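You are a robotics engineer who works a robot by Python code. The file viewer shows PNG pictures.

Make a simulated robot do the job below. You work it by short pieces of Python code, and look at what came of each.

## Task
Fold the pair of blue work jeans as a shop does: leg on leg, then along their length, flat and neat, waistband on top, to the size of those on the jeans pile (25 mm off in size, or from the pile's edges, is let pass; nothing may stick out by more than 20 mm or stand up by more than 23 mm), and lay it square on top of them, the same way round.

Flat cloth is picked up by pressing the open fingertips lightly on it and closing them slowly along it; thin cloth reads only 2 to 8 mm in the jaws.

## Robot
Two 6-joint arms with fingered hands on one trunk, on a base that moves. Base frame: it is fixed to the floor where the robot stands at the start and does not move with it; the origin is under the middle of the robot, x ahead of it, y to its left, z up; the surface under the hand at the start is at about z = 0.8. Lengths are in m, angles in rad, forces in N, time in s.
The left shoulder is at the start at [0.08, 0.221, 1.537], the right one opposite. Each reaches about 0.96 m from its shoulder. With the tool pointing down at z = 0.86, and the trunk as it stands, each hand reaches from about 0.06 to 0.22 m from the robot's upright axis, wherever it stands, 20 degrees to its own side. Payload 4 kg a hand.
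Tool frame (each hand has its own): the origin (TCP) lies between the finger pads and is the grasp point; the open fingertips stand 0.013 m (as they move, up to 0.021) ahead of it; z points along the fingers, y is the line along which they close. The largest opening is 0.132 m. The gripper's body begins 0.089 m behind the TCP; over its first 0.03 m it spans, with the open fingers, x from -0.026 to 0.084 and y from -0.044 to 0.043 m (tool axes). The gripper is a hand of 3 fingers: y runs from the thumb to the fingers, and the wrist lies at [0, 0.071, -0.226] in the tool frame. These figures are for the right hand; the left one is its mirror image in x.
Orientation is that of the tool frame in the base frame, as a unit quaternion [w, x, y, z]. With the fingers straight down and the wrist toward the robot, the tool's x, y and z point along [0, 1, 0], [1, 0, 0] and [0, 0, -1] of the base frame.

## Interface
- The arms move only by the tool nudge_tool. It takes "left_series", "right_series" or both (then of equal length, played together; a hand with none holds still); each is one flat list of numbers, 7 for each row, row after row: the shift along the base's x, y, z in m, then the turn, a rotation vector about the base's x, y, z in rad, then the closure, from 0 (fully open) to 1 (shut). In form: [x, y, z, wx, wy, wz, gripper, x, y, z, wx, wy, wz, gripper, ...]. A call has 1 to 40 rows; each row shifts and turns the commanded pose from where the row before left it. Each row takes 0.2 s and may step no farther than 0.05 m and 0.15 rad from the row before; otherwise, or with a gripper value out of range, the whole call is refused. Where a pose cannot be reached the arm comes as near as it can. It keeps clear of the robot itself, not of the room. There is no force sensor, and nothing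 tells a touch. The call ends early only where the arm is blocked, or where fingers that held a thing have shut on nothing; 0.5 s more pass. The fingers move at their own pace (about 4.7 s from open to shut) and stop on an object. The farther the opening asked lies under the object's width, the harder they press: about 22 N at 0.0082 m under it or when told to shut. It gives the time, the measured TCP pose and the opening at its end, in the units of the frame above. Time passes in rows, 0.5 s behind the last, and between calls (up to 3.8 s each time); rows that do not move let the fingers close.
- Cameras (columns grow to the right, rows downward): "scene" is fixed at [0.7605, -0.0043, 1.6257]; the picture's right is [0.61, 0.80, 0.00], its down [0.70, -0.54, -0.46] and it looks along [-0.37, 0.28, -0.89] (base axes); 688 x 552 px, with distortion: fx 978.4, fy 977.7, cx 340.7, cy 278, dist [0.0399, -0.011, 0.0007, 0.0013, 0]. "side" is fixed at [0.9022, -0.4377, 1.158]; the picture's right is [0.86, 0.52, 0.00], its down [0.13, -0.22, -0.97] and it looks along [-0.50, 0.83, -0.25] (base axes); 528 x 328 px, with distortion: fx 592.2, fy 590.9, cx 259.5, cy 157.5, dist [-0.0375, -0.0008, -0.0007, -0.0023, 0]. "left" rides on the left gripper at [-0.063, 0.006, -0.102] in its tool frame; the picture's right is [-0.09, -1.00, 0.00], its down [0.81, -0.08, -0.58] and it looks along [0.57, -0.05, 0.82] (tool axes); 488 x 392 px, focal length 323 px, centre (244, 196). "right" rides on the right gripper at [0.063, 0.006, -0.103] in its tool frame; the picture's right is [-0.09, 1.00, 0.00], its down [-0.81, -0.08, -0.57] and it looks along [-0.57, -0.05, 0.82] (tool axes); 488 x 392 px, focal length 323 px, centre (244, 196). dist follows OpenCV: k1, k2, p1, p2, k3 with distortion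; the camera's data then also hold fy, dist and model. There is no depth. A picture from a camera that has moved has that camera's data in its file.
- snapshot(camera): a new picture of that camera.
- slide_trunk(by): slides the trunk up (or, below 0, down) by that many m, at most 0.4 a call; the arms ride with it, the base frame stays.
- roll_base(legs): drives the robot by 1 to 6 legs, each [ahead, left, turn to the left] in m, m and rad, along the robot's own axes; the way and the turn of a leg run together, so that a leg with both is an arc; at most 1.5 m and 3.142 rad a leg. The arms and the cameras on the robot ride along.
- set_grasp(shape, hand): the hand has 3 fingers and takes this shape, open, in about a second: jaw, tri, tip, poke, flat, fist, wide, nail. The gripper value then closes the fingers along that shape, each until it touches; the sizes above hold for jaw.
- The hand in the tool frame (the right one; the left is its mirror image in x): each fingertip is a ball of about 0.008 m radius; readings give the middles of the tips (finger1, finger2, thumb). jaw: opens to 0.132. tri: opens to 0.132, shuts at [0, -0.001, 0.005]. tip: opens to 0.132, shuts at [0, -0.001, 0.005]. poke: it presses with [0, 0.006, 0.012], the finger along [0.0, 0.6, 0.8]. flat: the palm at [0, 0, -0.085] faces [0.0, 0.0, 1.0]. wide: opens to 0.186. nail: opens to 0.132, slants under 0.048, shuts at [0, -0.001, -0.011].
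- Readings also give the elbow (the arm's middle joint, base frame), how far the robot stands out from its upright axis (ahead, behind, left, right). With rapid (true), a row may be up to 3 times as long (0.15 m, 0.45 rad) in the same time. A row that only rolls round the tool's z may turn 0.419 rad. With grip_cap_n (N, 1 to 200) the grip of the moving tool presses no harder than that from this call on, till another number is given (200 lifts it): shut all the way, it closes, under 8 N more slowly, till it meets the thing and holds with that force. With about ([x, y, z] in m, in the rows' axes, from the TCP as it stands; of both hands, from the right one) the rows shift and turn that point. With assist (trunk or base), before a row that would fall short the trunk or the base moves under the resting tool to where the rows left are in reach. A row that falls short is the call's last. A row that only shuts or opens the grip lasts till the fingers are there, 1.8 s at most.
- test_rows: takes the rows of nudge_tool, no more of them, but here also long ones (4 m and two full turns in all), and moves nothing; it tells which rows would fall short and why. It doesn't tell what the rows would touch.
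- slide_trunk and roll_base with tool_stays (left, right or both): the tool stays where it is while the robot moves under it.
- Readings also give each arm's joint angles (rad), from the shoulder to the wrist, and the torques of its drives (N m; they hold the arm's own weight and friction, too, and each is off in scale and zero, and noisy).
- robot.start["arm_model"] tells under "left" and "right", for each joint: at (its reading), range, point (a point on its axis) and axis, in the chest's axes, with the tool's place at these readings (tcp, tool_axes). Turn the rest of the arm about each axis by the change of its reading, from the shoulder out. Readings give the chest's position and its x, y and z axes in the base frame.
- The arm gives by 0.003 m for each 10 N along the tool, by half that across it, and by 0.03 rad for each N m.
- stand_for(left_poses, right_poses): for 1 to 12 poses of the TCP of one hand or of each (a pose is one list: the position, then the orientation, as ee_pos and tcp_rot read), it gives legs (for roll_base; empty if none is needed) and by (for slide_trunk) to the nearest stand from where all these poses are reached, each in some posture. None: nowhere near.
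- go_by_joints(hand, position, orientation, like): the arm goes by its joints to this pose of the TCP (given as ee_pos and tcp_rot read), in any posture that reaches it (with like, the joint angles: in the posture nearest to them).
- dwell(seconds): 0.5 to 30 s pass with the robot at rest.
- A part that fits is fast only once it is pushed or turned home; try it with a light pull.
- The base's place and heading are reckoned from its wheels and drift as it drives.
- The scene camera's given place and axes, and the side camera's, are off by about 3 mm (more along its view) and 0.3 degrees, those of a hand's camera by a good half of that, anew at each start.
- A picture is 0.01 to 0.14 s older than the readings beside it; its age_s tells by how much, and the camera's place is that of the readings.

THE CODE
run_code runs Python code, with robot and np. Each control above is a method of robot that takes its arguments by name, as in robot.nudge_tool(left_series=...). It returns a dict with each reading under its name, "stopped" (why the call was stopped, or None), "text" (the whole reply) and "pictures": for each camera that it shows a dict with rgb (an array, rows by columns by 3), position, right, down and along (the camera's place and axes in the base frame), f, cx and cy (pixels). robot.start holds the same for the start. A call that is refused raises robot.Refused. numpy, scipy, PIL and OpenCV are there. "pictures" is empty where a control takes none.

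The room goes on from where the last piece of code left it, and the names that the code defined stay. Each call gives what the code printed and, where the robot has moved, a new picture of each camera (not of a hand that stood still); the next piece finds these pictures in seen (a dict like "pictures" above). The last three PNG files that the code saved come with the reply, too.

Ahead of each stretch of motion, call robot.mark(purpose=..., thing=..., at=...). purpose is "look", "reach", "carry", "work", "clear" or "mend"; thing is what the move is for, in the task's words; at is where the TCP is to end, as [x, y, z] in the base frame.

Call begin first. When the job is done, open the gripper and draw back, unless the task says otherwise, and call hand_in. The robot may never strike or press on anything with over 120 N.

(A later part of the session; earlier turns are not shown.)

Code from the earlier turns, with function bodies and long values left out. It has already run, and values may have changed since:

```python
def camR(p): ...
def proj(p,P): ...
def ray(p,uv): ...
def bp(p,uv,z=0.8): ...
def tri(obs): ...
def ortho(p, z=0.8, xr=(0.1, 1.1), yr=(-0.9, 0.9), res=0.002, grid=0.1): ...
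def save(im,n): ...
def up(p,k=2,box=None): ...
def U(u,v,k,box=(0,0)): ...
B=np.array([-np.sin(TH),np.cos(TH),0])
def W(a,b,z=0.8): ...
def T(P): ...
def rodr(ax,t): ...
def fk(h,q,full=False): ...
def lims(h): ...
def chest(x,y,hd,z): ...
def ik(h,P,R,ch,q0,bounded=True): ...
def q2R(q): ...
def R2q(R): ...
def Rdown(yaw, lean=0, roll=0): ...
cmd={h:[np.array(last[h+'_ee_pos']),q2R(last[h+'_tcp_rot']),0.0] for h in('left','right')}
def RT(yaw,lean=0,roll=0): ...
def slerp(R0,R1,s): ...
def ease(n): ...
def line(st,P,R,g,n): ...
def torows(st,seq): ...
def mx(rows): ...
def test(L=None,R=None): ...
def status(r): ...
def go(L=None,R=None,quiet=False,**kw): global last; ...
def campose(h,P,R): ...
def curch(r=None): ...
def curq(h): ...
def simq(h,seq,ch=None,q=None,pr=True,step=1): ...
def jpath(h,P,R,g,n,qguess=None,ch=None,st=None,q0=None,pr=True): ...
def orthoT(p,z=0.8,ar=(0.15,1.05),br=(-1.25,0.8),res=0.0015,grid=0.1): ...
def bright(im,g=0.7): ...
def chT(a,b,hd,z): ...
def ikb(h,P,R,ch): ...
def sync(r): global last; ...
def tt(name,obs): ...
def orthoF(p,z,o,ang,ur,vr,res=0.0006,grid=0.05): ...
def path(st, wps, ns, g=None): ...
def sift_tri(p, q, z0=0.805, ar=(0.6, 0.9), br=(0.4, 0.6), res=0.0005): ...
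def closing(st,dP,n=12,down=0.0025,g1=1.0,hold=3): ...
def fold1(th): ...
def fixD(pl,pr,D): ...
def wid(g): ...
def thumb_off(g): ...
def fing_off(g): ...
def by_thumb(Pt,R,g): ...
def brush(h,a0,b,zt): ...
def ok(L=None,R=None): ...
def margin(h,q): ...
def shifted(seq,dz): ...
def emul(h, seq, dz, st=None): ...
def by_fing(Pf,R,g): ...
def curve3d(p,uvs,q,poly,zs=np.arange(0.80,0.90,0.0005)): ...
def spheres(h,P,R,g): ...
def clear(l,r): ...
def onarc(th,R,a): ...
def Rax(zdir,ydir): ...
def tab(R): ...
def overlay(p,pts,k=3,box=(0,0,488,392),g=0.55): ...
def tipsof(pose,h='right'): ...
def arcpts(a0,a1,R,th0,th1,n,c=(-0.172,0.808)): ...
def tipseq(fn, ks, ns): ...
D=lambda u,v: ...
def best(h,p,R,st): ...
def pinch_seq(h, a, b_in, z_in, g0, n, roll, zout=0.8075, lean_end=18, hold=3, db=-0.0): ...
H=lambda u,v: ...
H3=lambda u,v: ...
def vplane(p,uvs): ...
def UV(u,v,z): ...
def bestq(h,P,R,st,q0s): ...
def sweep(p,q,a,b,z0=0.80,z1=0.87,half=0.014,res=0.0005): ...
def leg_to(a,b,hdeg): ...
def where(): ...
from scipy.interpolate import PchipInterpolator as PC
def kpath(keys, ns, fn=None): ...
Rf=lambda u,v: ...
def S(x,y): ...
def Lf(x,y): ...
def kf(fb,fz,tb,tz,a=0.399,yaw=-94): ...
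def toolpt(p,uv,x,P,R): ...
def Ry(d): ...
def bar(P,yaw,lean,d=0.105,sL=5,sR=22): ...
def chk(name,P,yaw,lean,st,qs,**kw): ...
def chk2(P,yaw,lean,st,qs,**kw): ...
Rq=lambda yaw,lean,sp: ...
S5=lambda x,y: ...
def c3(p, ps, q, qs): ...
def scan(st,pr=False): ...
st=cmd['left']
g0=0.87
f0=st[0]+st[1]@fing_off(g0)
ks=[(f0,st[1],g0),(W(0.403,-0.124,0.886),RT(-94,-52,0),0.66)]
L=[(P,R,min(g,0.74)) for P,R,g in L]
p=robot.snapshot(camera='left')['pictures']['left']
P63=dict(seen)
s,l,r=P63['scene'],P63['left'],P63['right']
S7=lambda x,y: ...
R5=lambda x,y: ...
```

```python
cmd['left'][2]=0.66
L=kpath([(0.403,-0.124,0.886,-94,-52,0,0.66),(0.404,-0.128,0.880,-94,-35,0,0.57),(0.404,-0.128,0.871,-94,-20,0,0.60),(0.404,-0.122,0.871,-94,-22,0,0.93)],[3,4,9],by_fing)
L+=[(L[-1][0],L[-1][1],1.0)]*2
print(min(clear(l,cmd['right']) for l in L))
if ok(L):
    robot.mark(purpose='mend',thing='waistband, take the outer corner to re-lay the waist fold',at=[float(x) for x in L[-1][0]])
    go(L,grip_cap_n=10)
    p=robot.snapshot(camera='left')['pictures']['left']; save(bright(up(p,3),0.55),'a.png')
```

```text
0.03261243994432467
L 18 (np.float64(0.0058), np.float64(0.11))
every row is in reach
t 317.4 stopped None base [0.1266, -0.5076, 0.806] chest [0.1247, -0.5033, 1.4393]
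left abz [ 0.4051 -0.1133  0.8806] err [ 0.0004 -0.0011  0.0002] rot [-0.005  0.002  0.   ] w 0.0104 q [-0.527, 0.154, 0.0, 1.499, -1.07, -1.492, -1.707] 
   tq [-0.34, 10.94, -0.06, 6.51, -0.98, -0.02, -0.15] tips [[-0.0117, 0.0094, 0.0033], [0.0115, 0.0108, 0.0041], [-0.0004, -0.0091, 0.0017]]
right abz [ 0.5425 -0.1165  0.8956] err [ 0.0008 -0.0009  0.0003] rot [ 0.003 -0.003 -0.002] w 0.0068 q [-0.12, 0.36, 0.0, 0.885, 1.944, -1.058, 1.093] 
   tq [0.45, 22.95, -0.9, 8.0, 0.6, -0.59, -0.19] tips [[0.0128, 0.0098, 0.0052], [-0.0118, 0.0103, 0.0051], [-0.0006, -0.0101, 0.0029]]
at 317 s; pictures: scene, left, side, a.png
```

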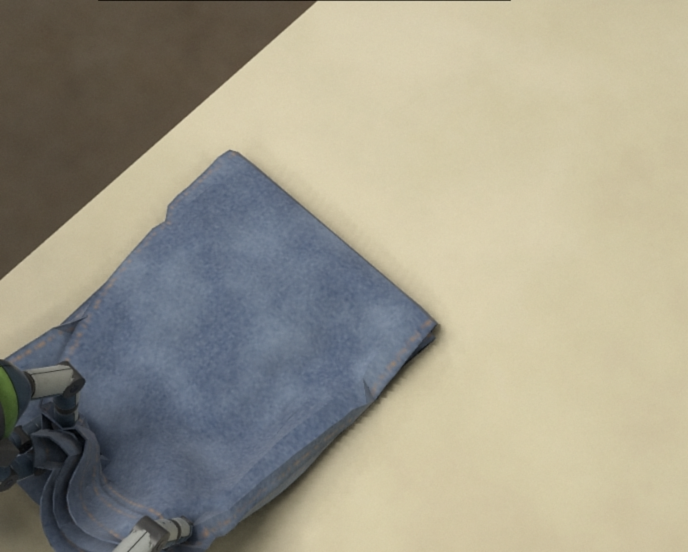

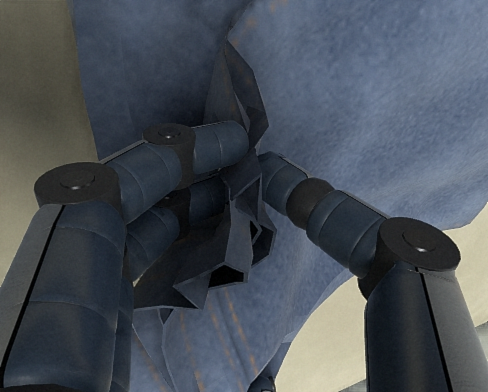

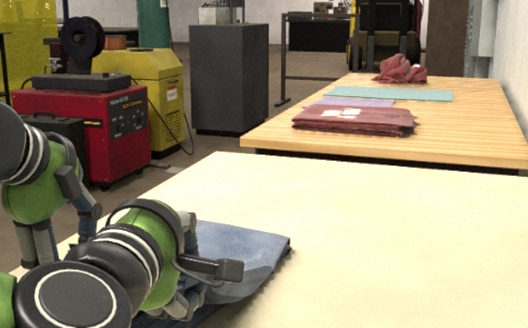

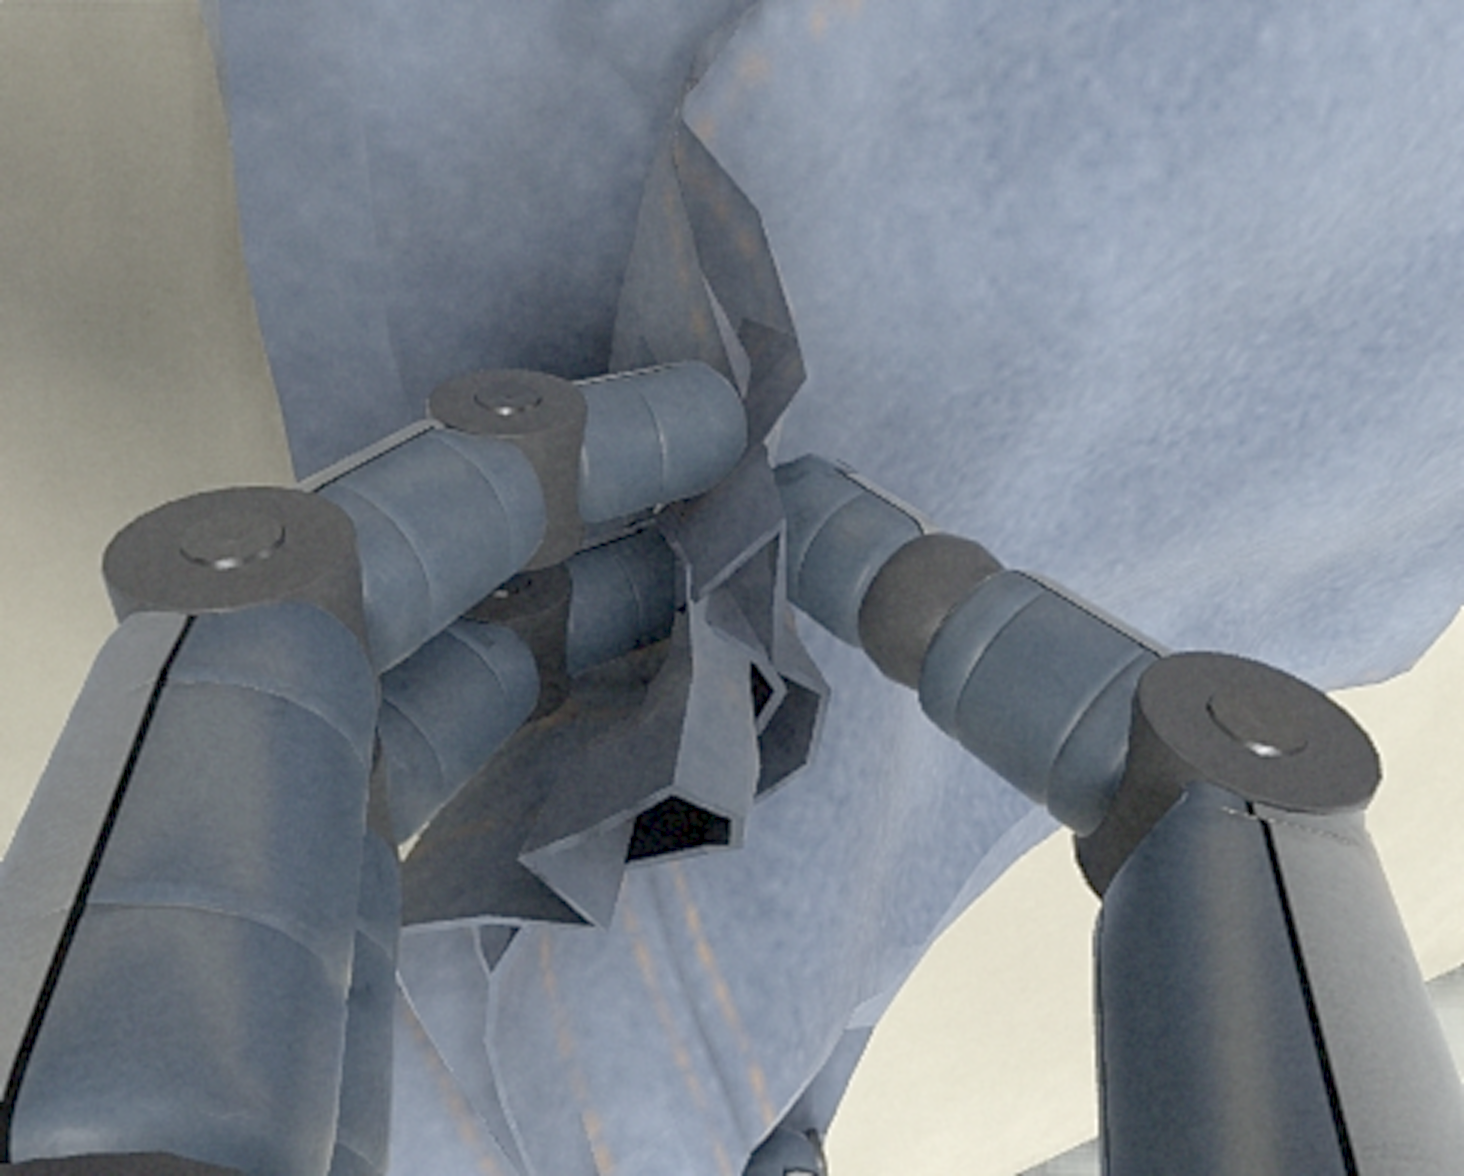

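```python
P64=dict(seen); l=P64['left']
for z in (0.808,0.815): print([T(bp(l,Lf(*x),z)).round(3) for x in [(218,10),(240,200),(270,380),(295,478)]])
def kp2(keys,ns):
    # keys: (a,b,z,yaw,lean,splay,g)
    ts=np.r_[0,np.cumsum(ns)]; f=PC(ts,np.array(keys,float)); return [(W(*k[:3]),Rq(*k[3:6]),float(np.clip(k[6],0,1))) for k in f(np.arange(1,ts[-1]+1))]
kL=[(*T(cmd['left'][0]),-94,-22,0,1),(0.404,-0.095,0.945,-94,-30,1,1),(0.408,-0.035,1.025,-94,-22,3,1),(0.416,0.045,1.075,-94,-8,4,1)]
kR=[(*T(cmd['right'][0]),276,-58,0,1),(0.546,-0.100,0.945,274,-42,-1,1),(0.553,-0.048,1.018,272,-24,-3,1),(0.562,0.030,1.063,270,-8,-4,1)]
L=kp2(kL,[4,4,5]); Rr=kp2(kR,[4,4,5])
print([round(clear(l_,r_),3) for l_,r_ in zip(L,Rr)])
print([round(float(np.hypot(T(x[0])[1]-0.17,x[0][2]-0.81)),3) for x in L]); print([round(float(np.hypot(T(x[0])[1]-0.16,x[0][2]-0.81)),3) for x in Rr])
_=simq('left',L,step=4); _=simq('right',Rr,step=4); ok(L,Rr)
where()
```

```text
[array([[ 0.356, -0.16 ,  0.808]]), array([[ 0.38 , -0.163,  0.808]]), array([[ 0.408, -0.166,  0.808]]), array([[ 0.427, -0.166,  0.808]])]
[array([[ 0.355, -0.159,  0.815]]), array([[ 0.378, -0.163,  0.815]]), array([[ 0.405, -0.165,  0.815]]), array([[ 0.423, -0.165,  0.815]])]
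[np.float64(0.042), np.float64(0.034), np.float64(0.029), np.float64(0.026), np.float64(0.024), np.float64(0.025), np.float64(0.026), np.float64(0.027), np.float64(0.027), np.float64(0.028), np.float64(0.028), np.float64(0.028), np.float64(0.028)]
[0.293, 0.295, 0.296, 0.297, 0.298, 0.298, 0.298, 0.297, 0.297, 0.296, 0.296, 0.295, 0.293]
[0.29, 0.291, 0.292, 0.293, 0.294, 0.294, 0.295, 0.294, 0.293, 0.292, 0.29, 0.288, 0.284]
0 [-0.54  0.15  1.52 -1.13 -1.5  -1.71] 0.0000
4 [-0.5   0.15  1.69 -1.17 -1.51 -1.87] 0.0000
8 [-0.29  0.28  1.82 -0.91 -1.52 -2.17] 0.0000
12 [-0.09  0.46  1.74 -0.64 -1.6  -2.34] 0.0000
0 [-0.13  0.35  0.99  1.82 -0.99  1.24] 0.0000
4 [-0.21  0.4   1.26  1.21 -0.9   1.89] 0.0000
8 [-0.32  0.69  1.12  0.74 -1.04  2.35] 0.0000
12 [-0.41  1.16  0.38  0.6  -0.91  2.38] 0.0000
L 13 (np.float64(0.0275), np.float64(0.061))
R 13 (np.float64(0.0249), np.float64(0.083))
every row is in reach
base [ 0.0156 -0.5229] hd 33.9
at 317 s; pictures: scene, side
```

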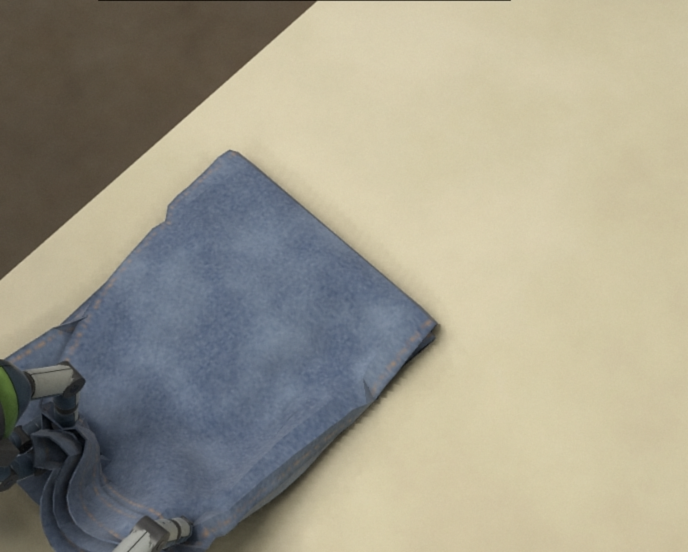

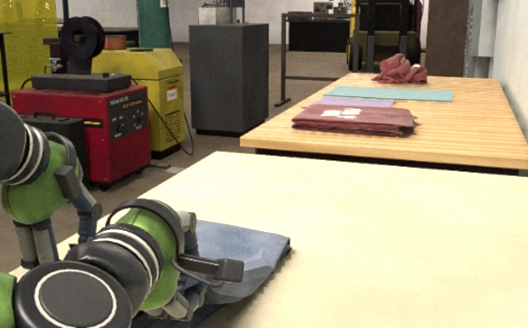

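```python
kL[-1]=(0.416,0.045,1.077,-94,-11,4,1); kR[-1]=(0.562,0.030,1.068,270,-11,-4,1)
L=kp2(kL,[4,4,5]); Rr=kp2(kR,[4,4,5])
if ok(L,Rr):
    robot.mark(purpose='mend',thing='waist fold, open it to lay it shorter',at=[float(x) for x in L[-1][0]])
    go(L,Rr)
```

```text
L 13 (np.float64(0.0274), np.float64(0.061))
R 13 (np.float64(0.0249), np.float64(0.086))
every row is in reach
t 321.4 stopped None base [0.1266, -0.5076, 0.806] chest [0.1249, -0.5012, 1.4393]
left abz [0.416  0.0444 1.0761] err [ 0.     -0.0006 -0.0009] rot [ 0.002 -0.001  0.001] w 0.0094 q [-0.12, 0.426, 0.0, 1.778, -0.695, -1.578, -2.33] 
   tq [-0.46, 15.21, 0.04, 6.06, -0.65, 0.49, -0.12] tips [[-0.0122, 0.0085, 0.0031], [0.0115, 0.0108, 0.0041], [-0.0003, -0.0083, 0.0011]]
right abz [0.5627 0.0295 1.0682] err [ 0.0007 -0.0005  0.0002] rot [ 0.004 -0.005 -0.001] w 0.0061 q [-0.401, 1.018, 0.0, 0.675, 0.588, -0.993, 2.435] 
   tq [0.23, 37.76, 0.45, 8.23, 0.27, 0.69, 0.0] tips [[0.0124, 0.0098, 0.0056], [-0.0118, 0.0103, 0.0051], [-0.0007, -0.0087, 0.0033]]
at 321 s; pictures: scene, right, left, side
```

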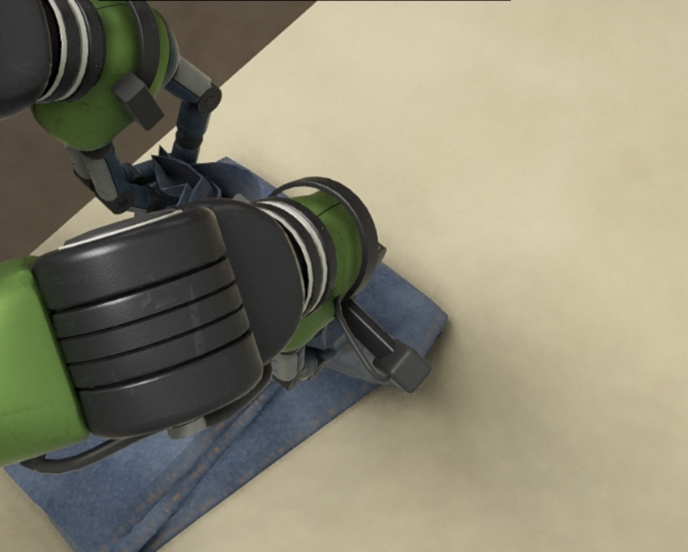

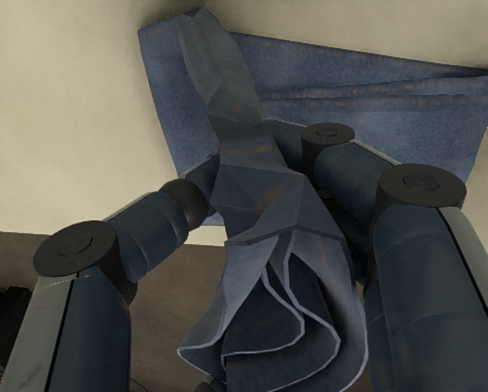

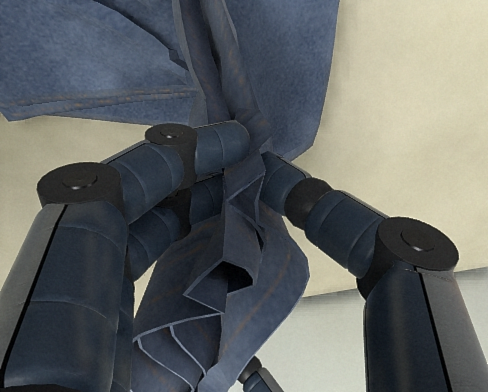

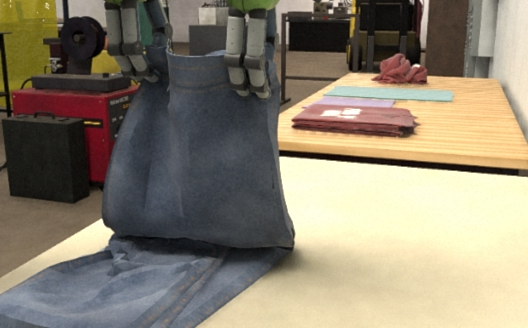

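```python
P65=dict(seen)
leg=leg_to(0.016,-0.523+0.28,33.9); print(leg)
robot.mark(purpose='mend',thing='waist fold, open it to lay it shorter',at=[float(x) for x in cmd['left'][0]+0.28*B])
r=robot.roll_base(legs=[leg]); sync(r); status(r); where()
```

```text
[0.15644859888783016, 0.23211657910063044, 0.000342114421380213]
t 324.3 stopped None base [0.0631, -0.2325, 0.807] chest [0.0637, -0.2286, 1.4393]
left abz [0.4148 0.3239 1.0767] err [0. 0. 0.] rot [0. 0. 0.] w 0.0094 q [-0.12, 0.429, 0.0, 1.775, -0.695, -1.58, -2.332] 
   tq [-0.45, 15.35, -0.01, 5.74, -0.64, 0.56, -0.09] tips [[-0.0122, 0.0085, 0.0031], [0.0115, 0.0108, 0.0041], [-0.0003, -0.0083, 0.0011]]
right abz [0.5611 0.3092 1.0687] err [0. 0. 0.] rot [0. 0. 0.] w 0.0061 q [-0.401, 1.019, 0.0, 0.672, 0.588, -0.993, 2.435] 
   tq [0.03, 38.89, -0.24, 8.39, 0.29, 0.79, -0.11] tips [[0.0124, 0.0098, 0.0056], [-0.0118, 0.0103, 0.0051], [-0.0007, -0.0087, 0.0033]]
base [ 0.0121 -0.2406] hd 33.9
at 324 s; pictures: scene, right, left, side
```

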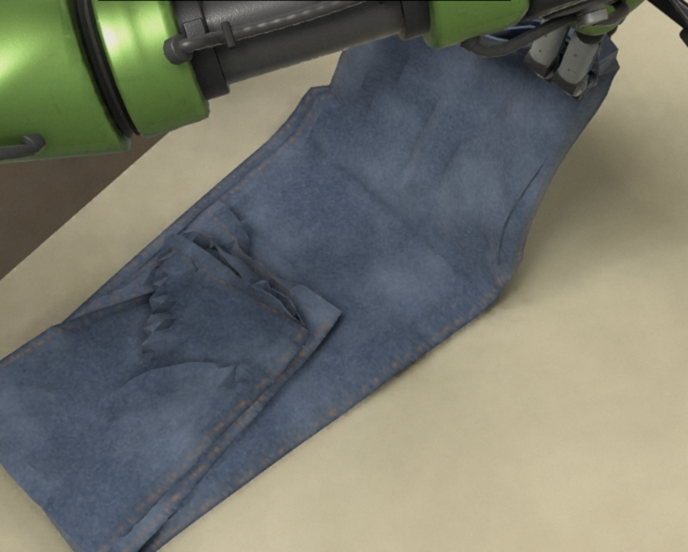

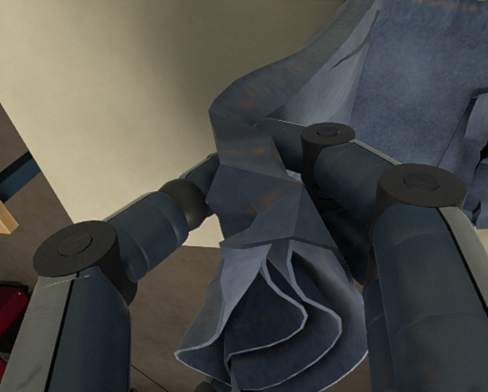

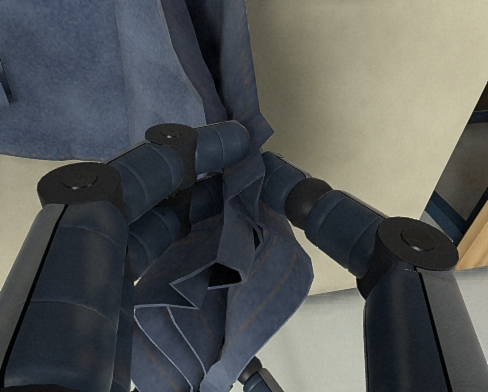

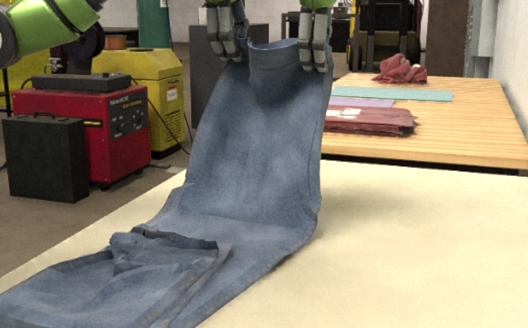

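```python
P66=dict(seen)
save(bright(orthoT(P66['scene'],z=0.812,ar=(0.22,0.68),br=(-0.22,0.38),res=0.0005,grid=0.05),0.7),'a.png')
save(bright(up(P66['side'],4,(0,0,360,328)),0.7),'b.png')
save(bright(up(P66['scene'],5,(100,180,360,420)),0.6),'c.png')
```

```text
at 324 s; pictures: a.png, b.png, c.png
```

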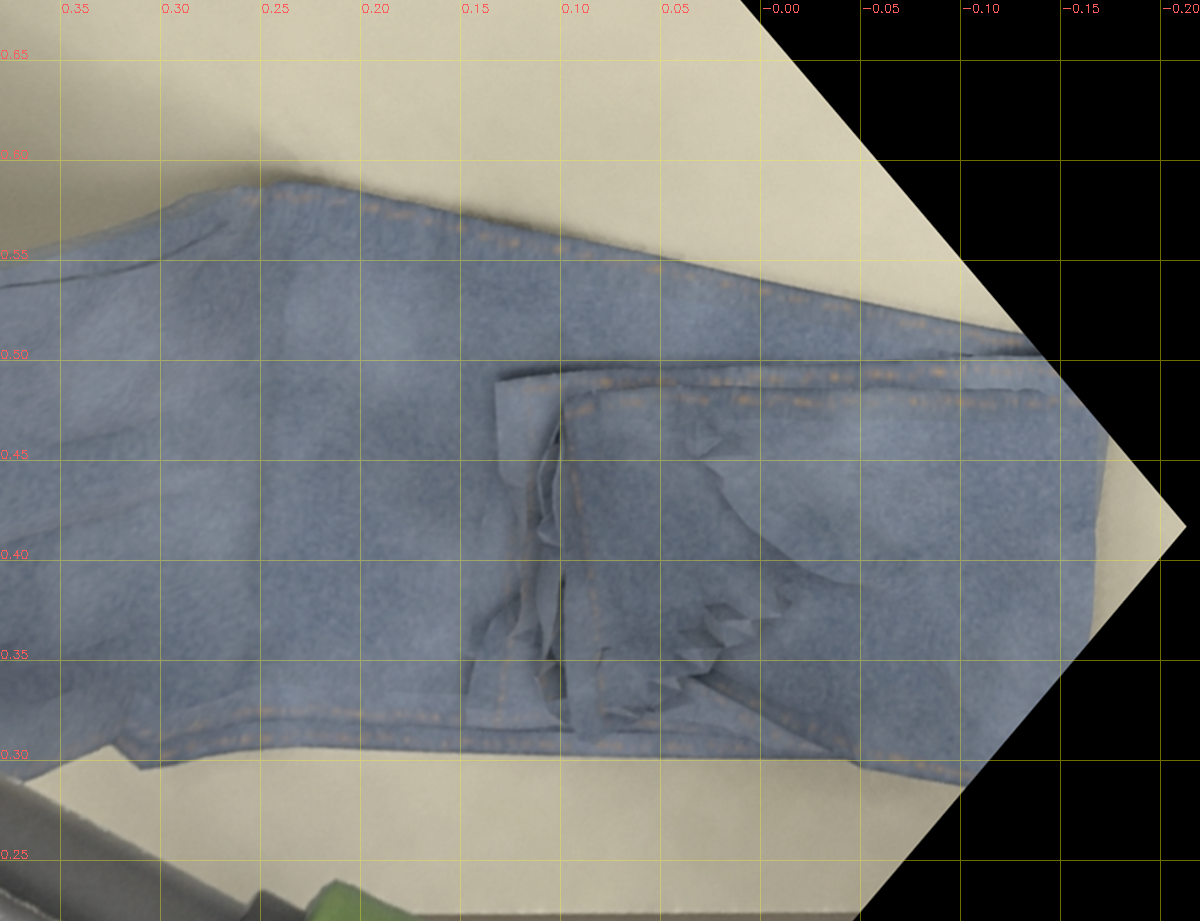

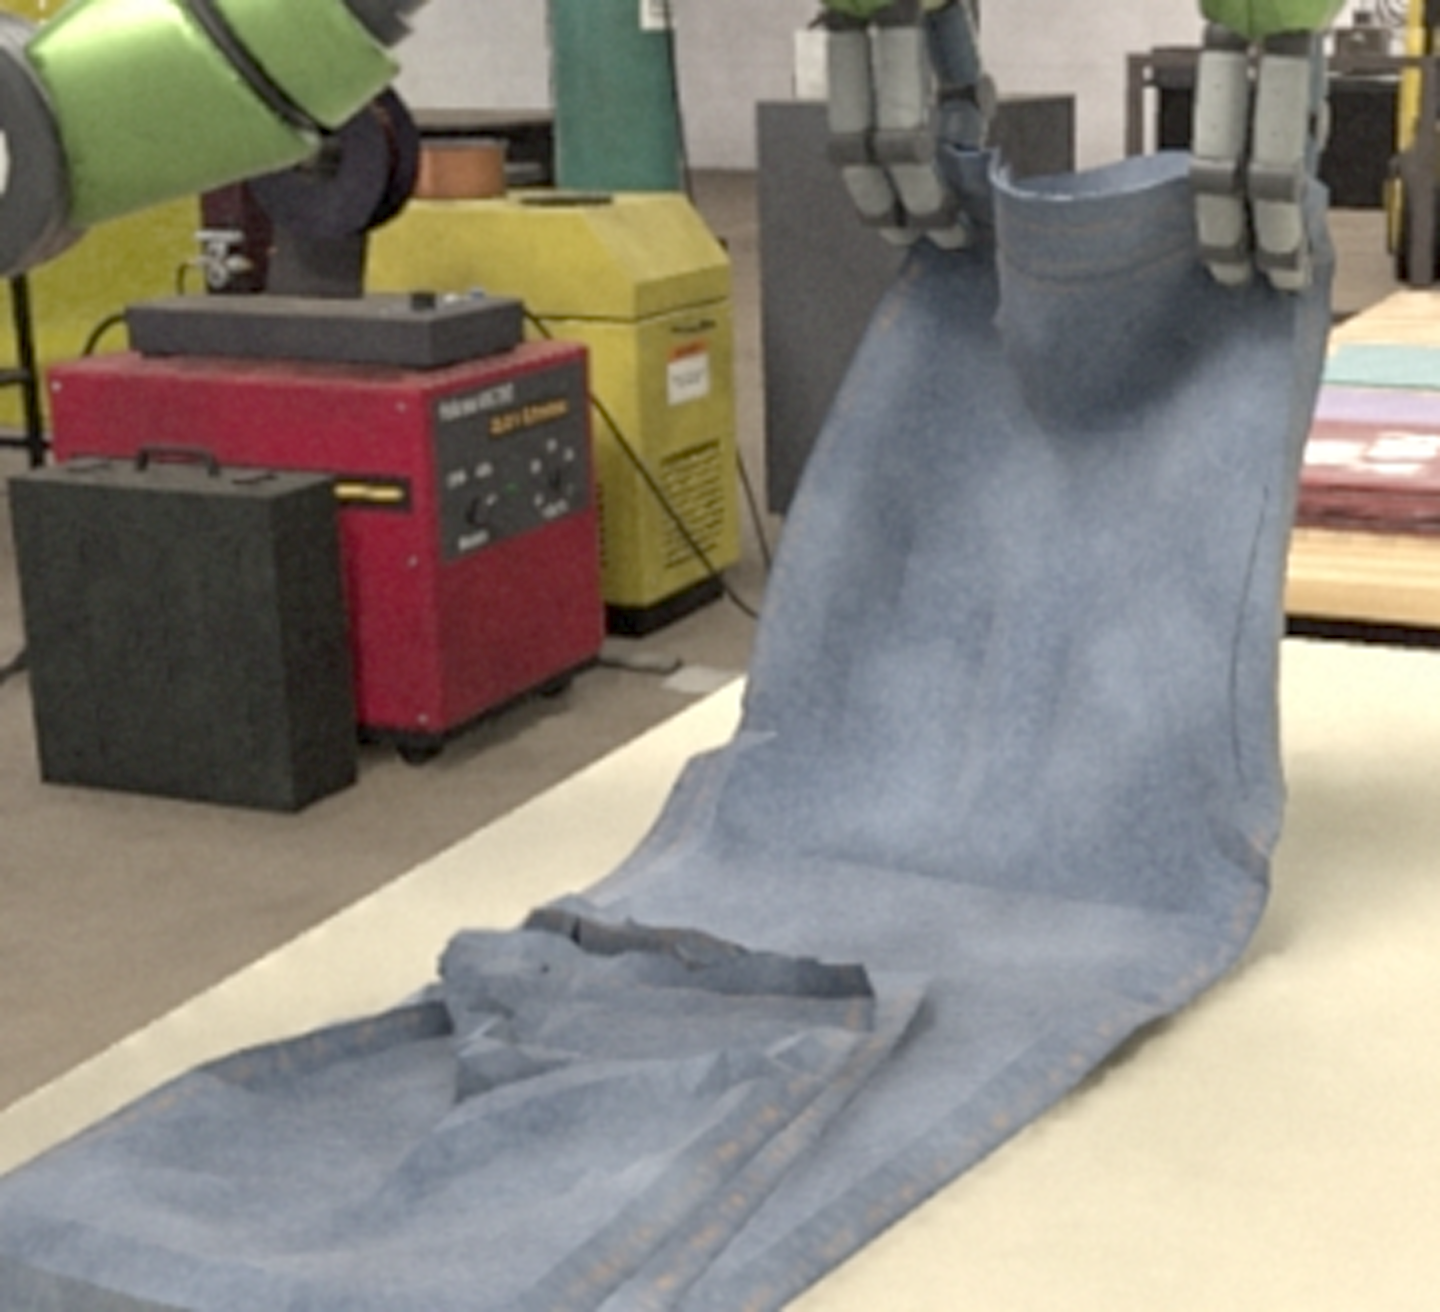

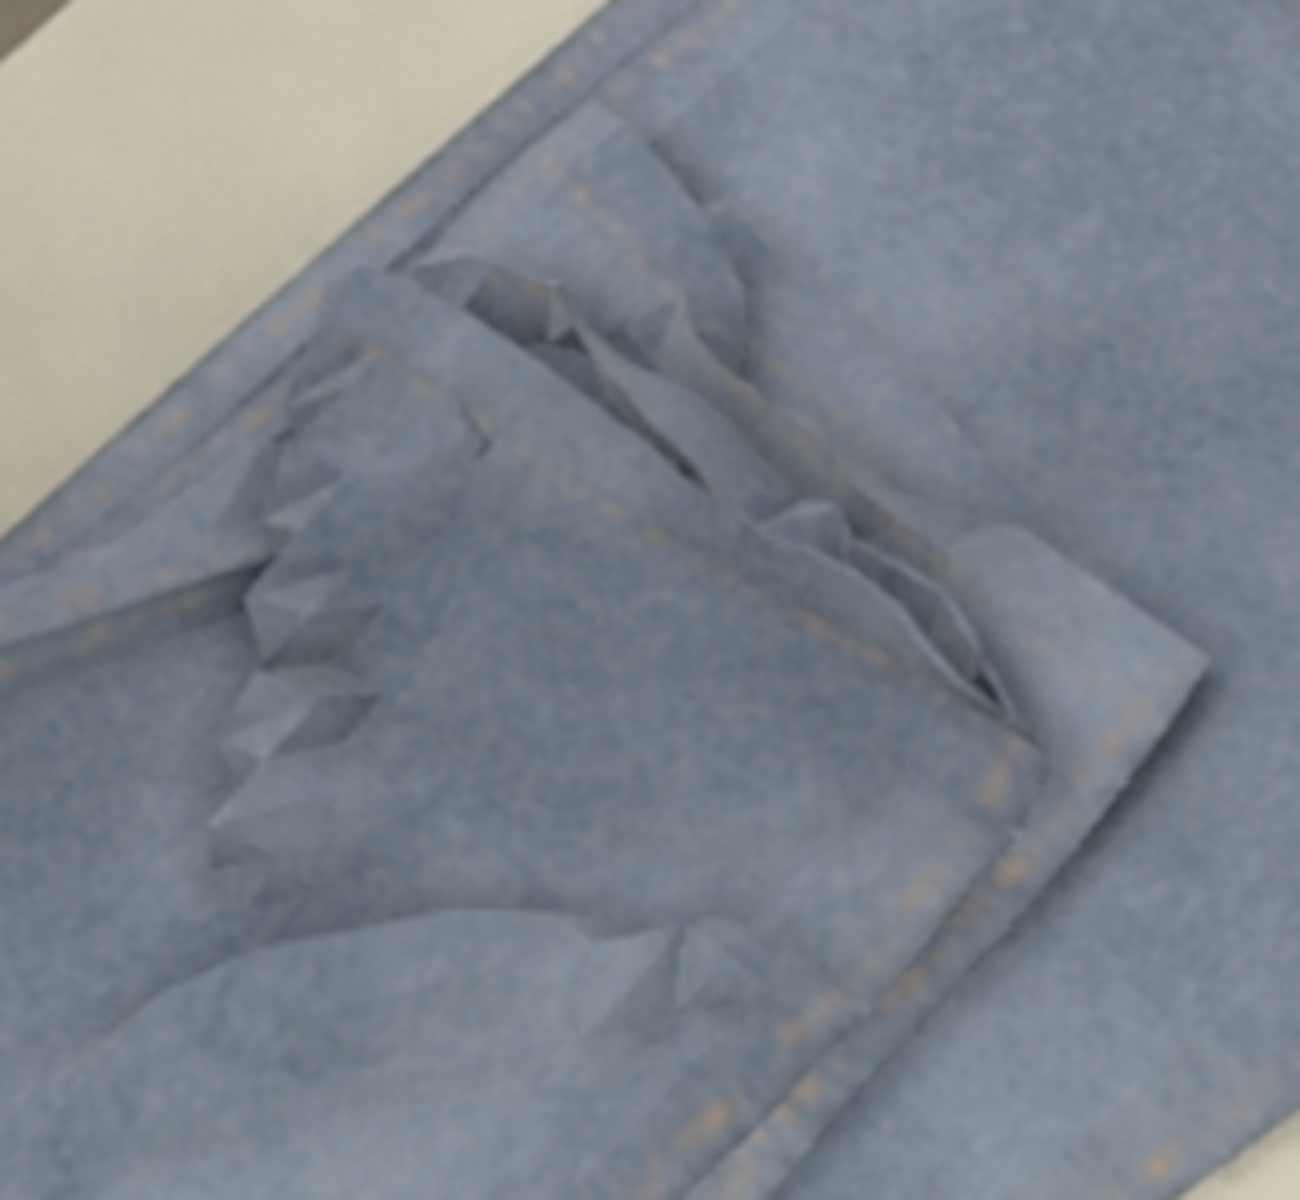

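```python
s,sd=P66['scene'],P66['side']
tt('crotch',[(s,(507,281)),(sd,(316.5,220))])
tt('outer notch',[(s,(311,87)),(sd,(173,189))])
tt('outer notch2',[(s,(330,86)),(sd,(184,184))])
tt('hem inner corner',[(s,(342,312)),(sd,(233,243.5))])
for b in (0.16,0.19,0.21,0.23,0.25): print(b,sweep(s,sd,0.45,b,0.80,0.88,half=0.02),sweep(s,P66['right'],0.48,b,0.80,0.88,half=0.02),sweep(s,P66['left'],0.38,b,0.80,0.88,half=0.02))
```

```text
crotch [0.5881 0.2517 0.8222] [[-0.1, -0.0], [0.0, 0.0]]
outer notch [0.3083 0.2989 0.8318] [[1.4, 0.7], [-0.9, -0.2]]
outer notch2 [0.3269 0.307  0.8407] [[1.3, 0.6], [-0.8, -0.2]]
hem inner corner [0.4916 0.1305 0.8173] [[0.4, 0.2], [-0.3, -0.0]]
0.16 (np.float64(0.876), 0.12) (np.float64(0.81), 0.37) (np.float64(0.851), 0.06)
0.19 (np.float64(0.806), 0.34) (np.float64(0.81), 0.17) (np.float64(0.821), 0.09)
0.21 (np.float64(0.806), 0.41) (np.float64(0.8), 0.15) (np.float64(0.863), 0.15)
0.23 (np.float64(0.806), 0.32) (np.float64(0.836), 0.13) (np.float64(0.863), 0.15)
0.25 (np.float64(0.809), 0.23) (np.float64(0.875), 0.1) (np.float64(0.8), 0.11)
at 324 s; pictures: none, as the robot has not moved
```

```python
leg=leg_to(0.016,-0.495,33.9); print(leg)
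robot.mark(purpose='work',thing='waist fold, lay it again 27 mm shorter',at=[float(x) for x in cmd['left'][0]-0.254*B])
r=robot.roll_base(legs=[leg]); sync(r); status(r); where()
```

```text
[-0.1387387766055499, -0.21326802281369356, -0.0006578855786197879]
t 327.1 stopped None base [0.1185, -0.4728, 0.811] chest [0.1188, -0.4689, 1.4393]
left abz [0.4161 0.0782 1.0754] err [0. 0. 0.] rot [0. 0. 0.] w 0.009 q [-0.12, 0.429, 0.0, 1.773, -0.695, -1.58, -2.33] 
   tq [-0.38, 15.39, 0.03, 6.51, -0.61, 0.36, -0.16] tips [[-0.0122, 0.0085, 0.0031], [0.0115, 0.0108, 0.0041], [-0.0003, -0.0083, 0.0011]]
right abz [0.5624 0.0639 1.0679] err [0. 0. 0.] rot [0. 0. 0.] w 0.0061 q [-0.401, 1.021, 0.0, 0.668, 0.59, -0.991, 2.433] 
   tq [0.08, 36.14, -0.14, 9.11, 0.07, 0.56, -0.14] tips [[0.0124, 0.0098, 0.0056], [-0.0118, 0.0103, 0.0051], [-0.0007, -0.0087, 0.0033]]
base [ 0.0151 -0.4872] hd 34.2
at 327 s; pictures: scene, right, left, side
```

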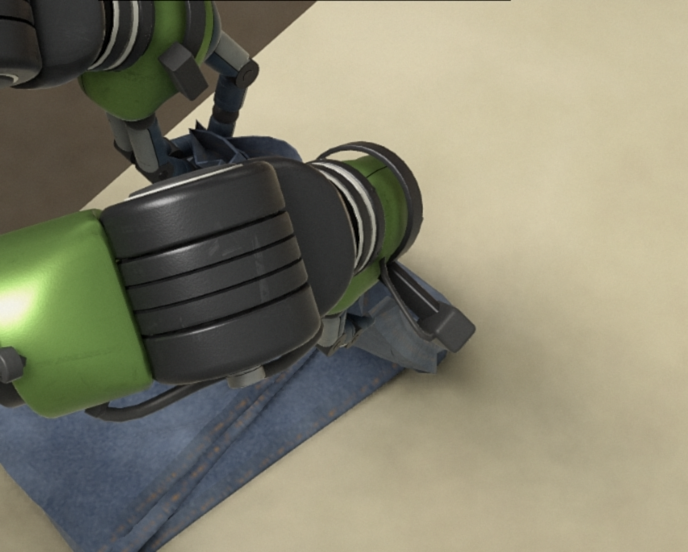

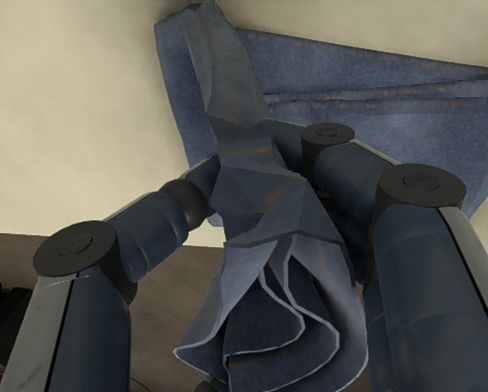

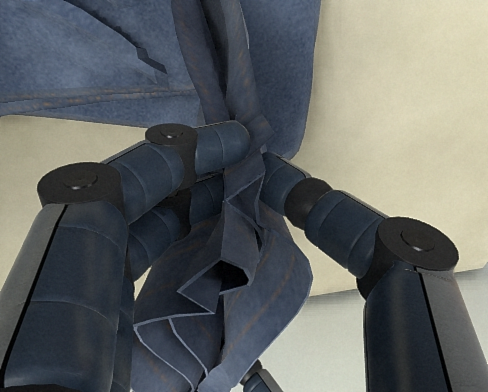

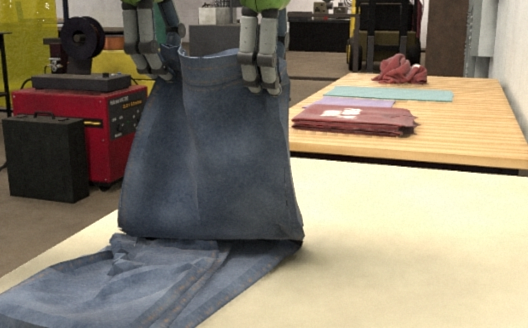

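```python
P67=dict(seen); r,l,sd=P67['right'],P67['left'],P67['side']
for z in (0.82,0.83):
    print([T(bp(r,x,z)).round(3) for x in [(154,25),(163,85),(178,135),(190,168)]])
    print([T(bp(l,x,z)).round(3) for x in [(321,5),(314,60),(308,145)]])
save(bright(up(sd,5,(90,0,330,270)),0.6),'a.png')
save(bright(up(r,3),0.55),'b.png'); save(bright(up(l,3),0.55),'c.png')
```

```text
[array([[0.569, 0.204, 0.82 ]]), array([[0.507, 0.211, 0.82 ]]), array([[0.443, 0.207, 0.82 ]]), array([[0.393, 0.201, 0.82 ]])]
[array([[0.402, 0.205, 0.82 ]]), array([[0.455, 0.207, 0.82 ]]), array([[0.564, 0.218, 0.82 ]])]
[array([[0.571, 0.199, 0.83 ]]), array([[0.511, 0.206, 0.83 ]]), array([[0.449, 0.202, 0.83 ]]), array([[0.4  , 0.196, 0.83 ]])]
[array([[0.4  , 0.201, 0.83 ]]), array([[0.452, 0.203, 0.83 ]]), array([[0.558, 0.214, 0.83 ]])]
at 327 s; pictures: a.png, b.png, c.png
```

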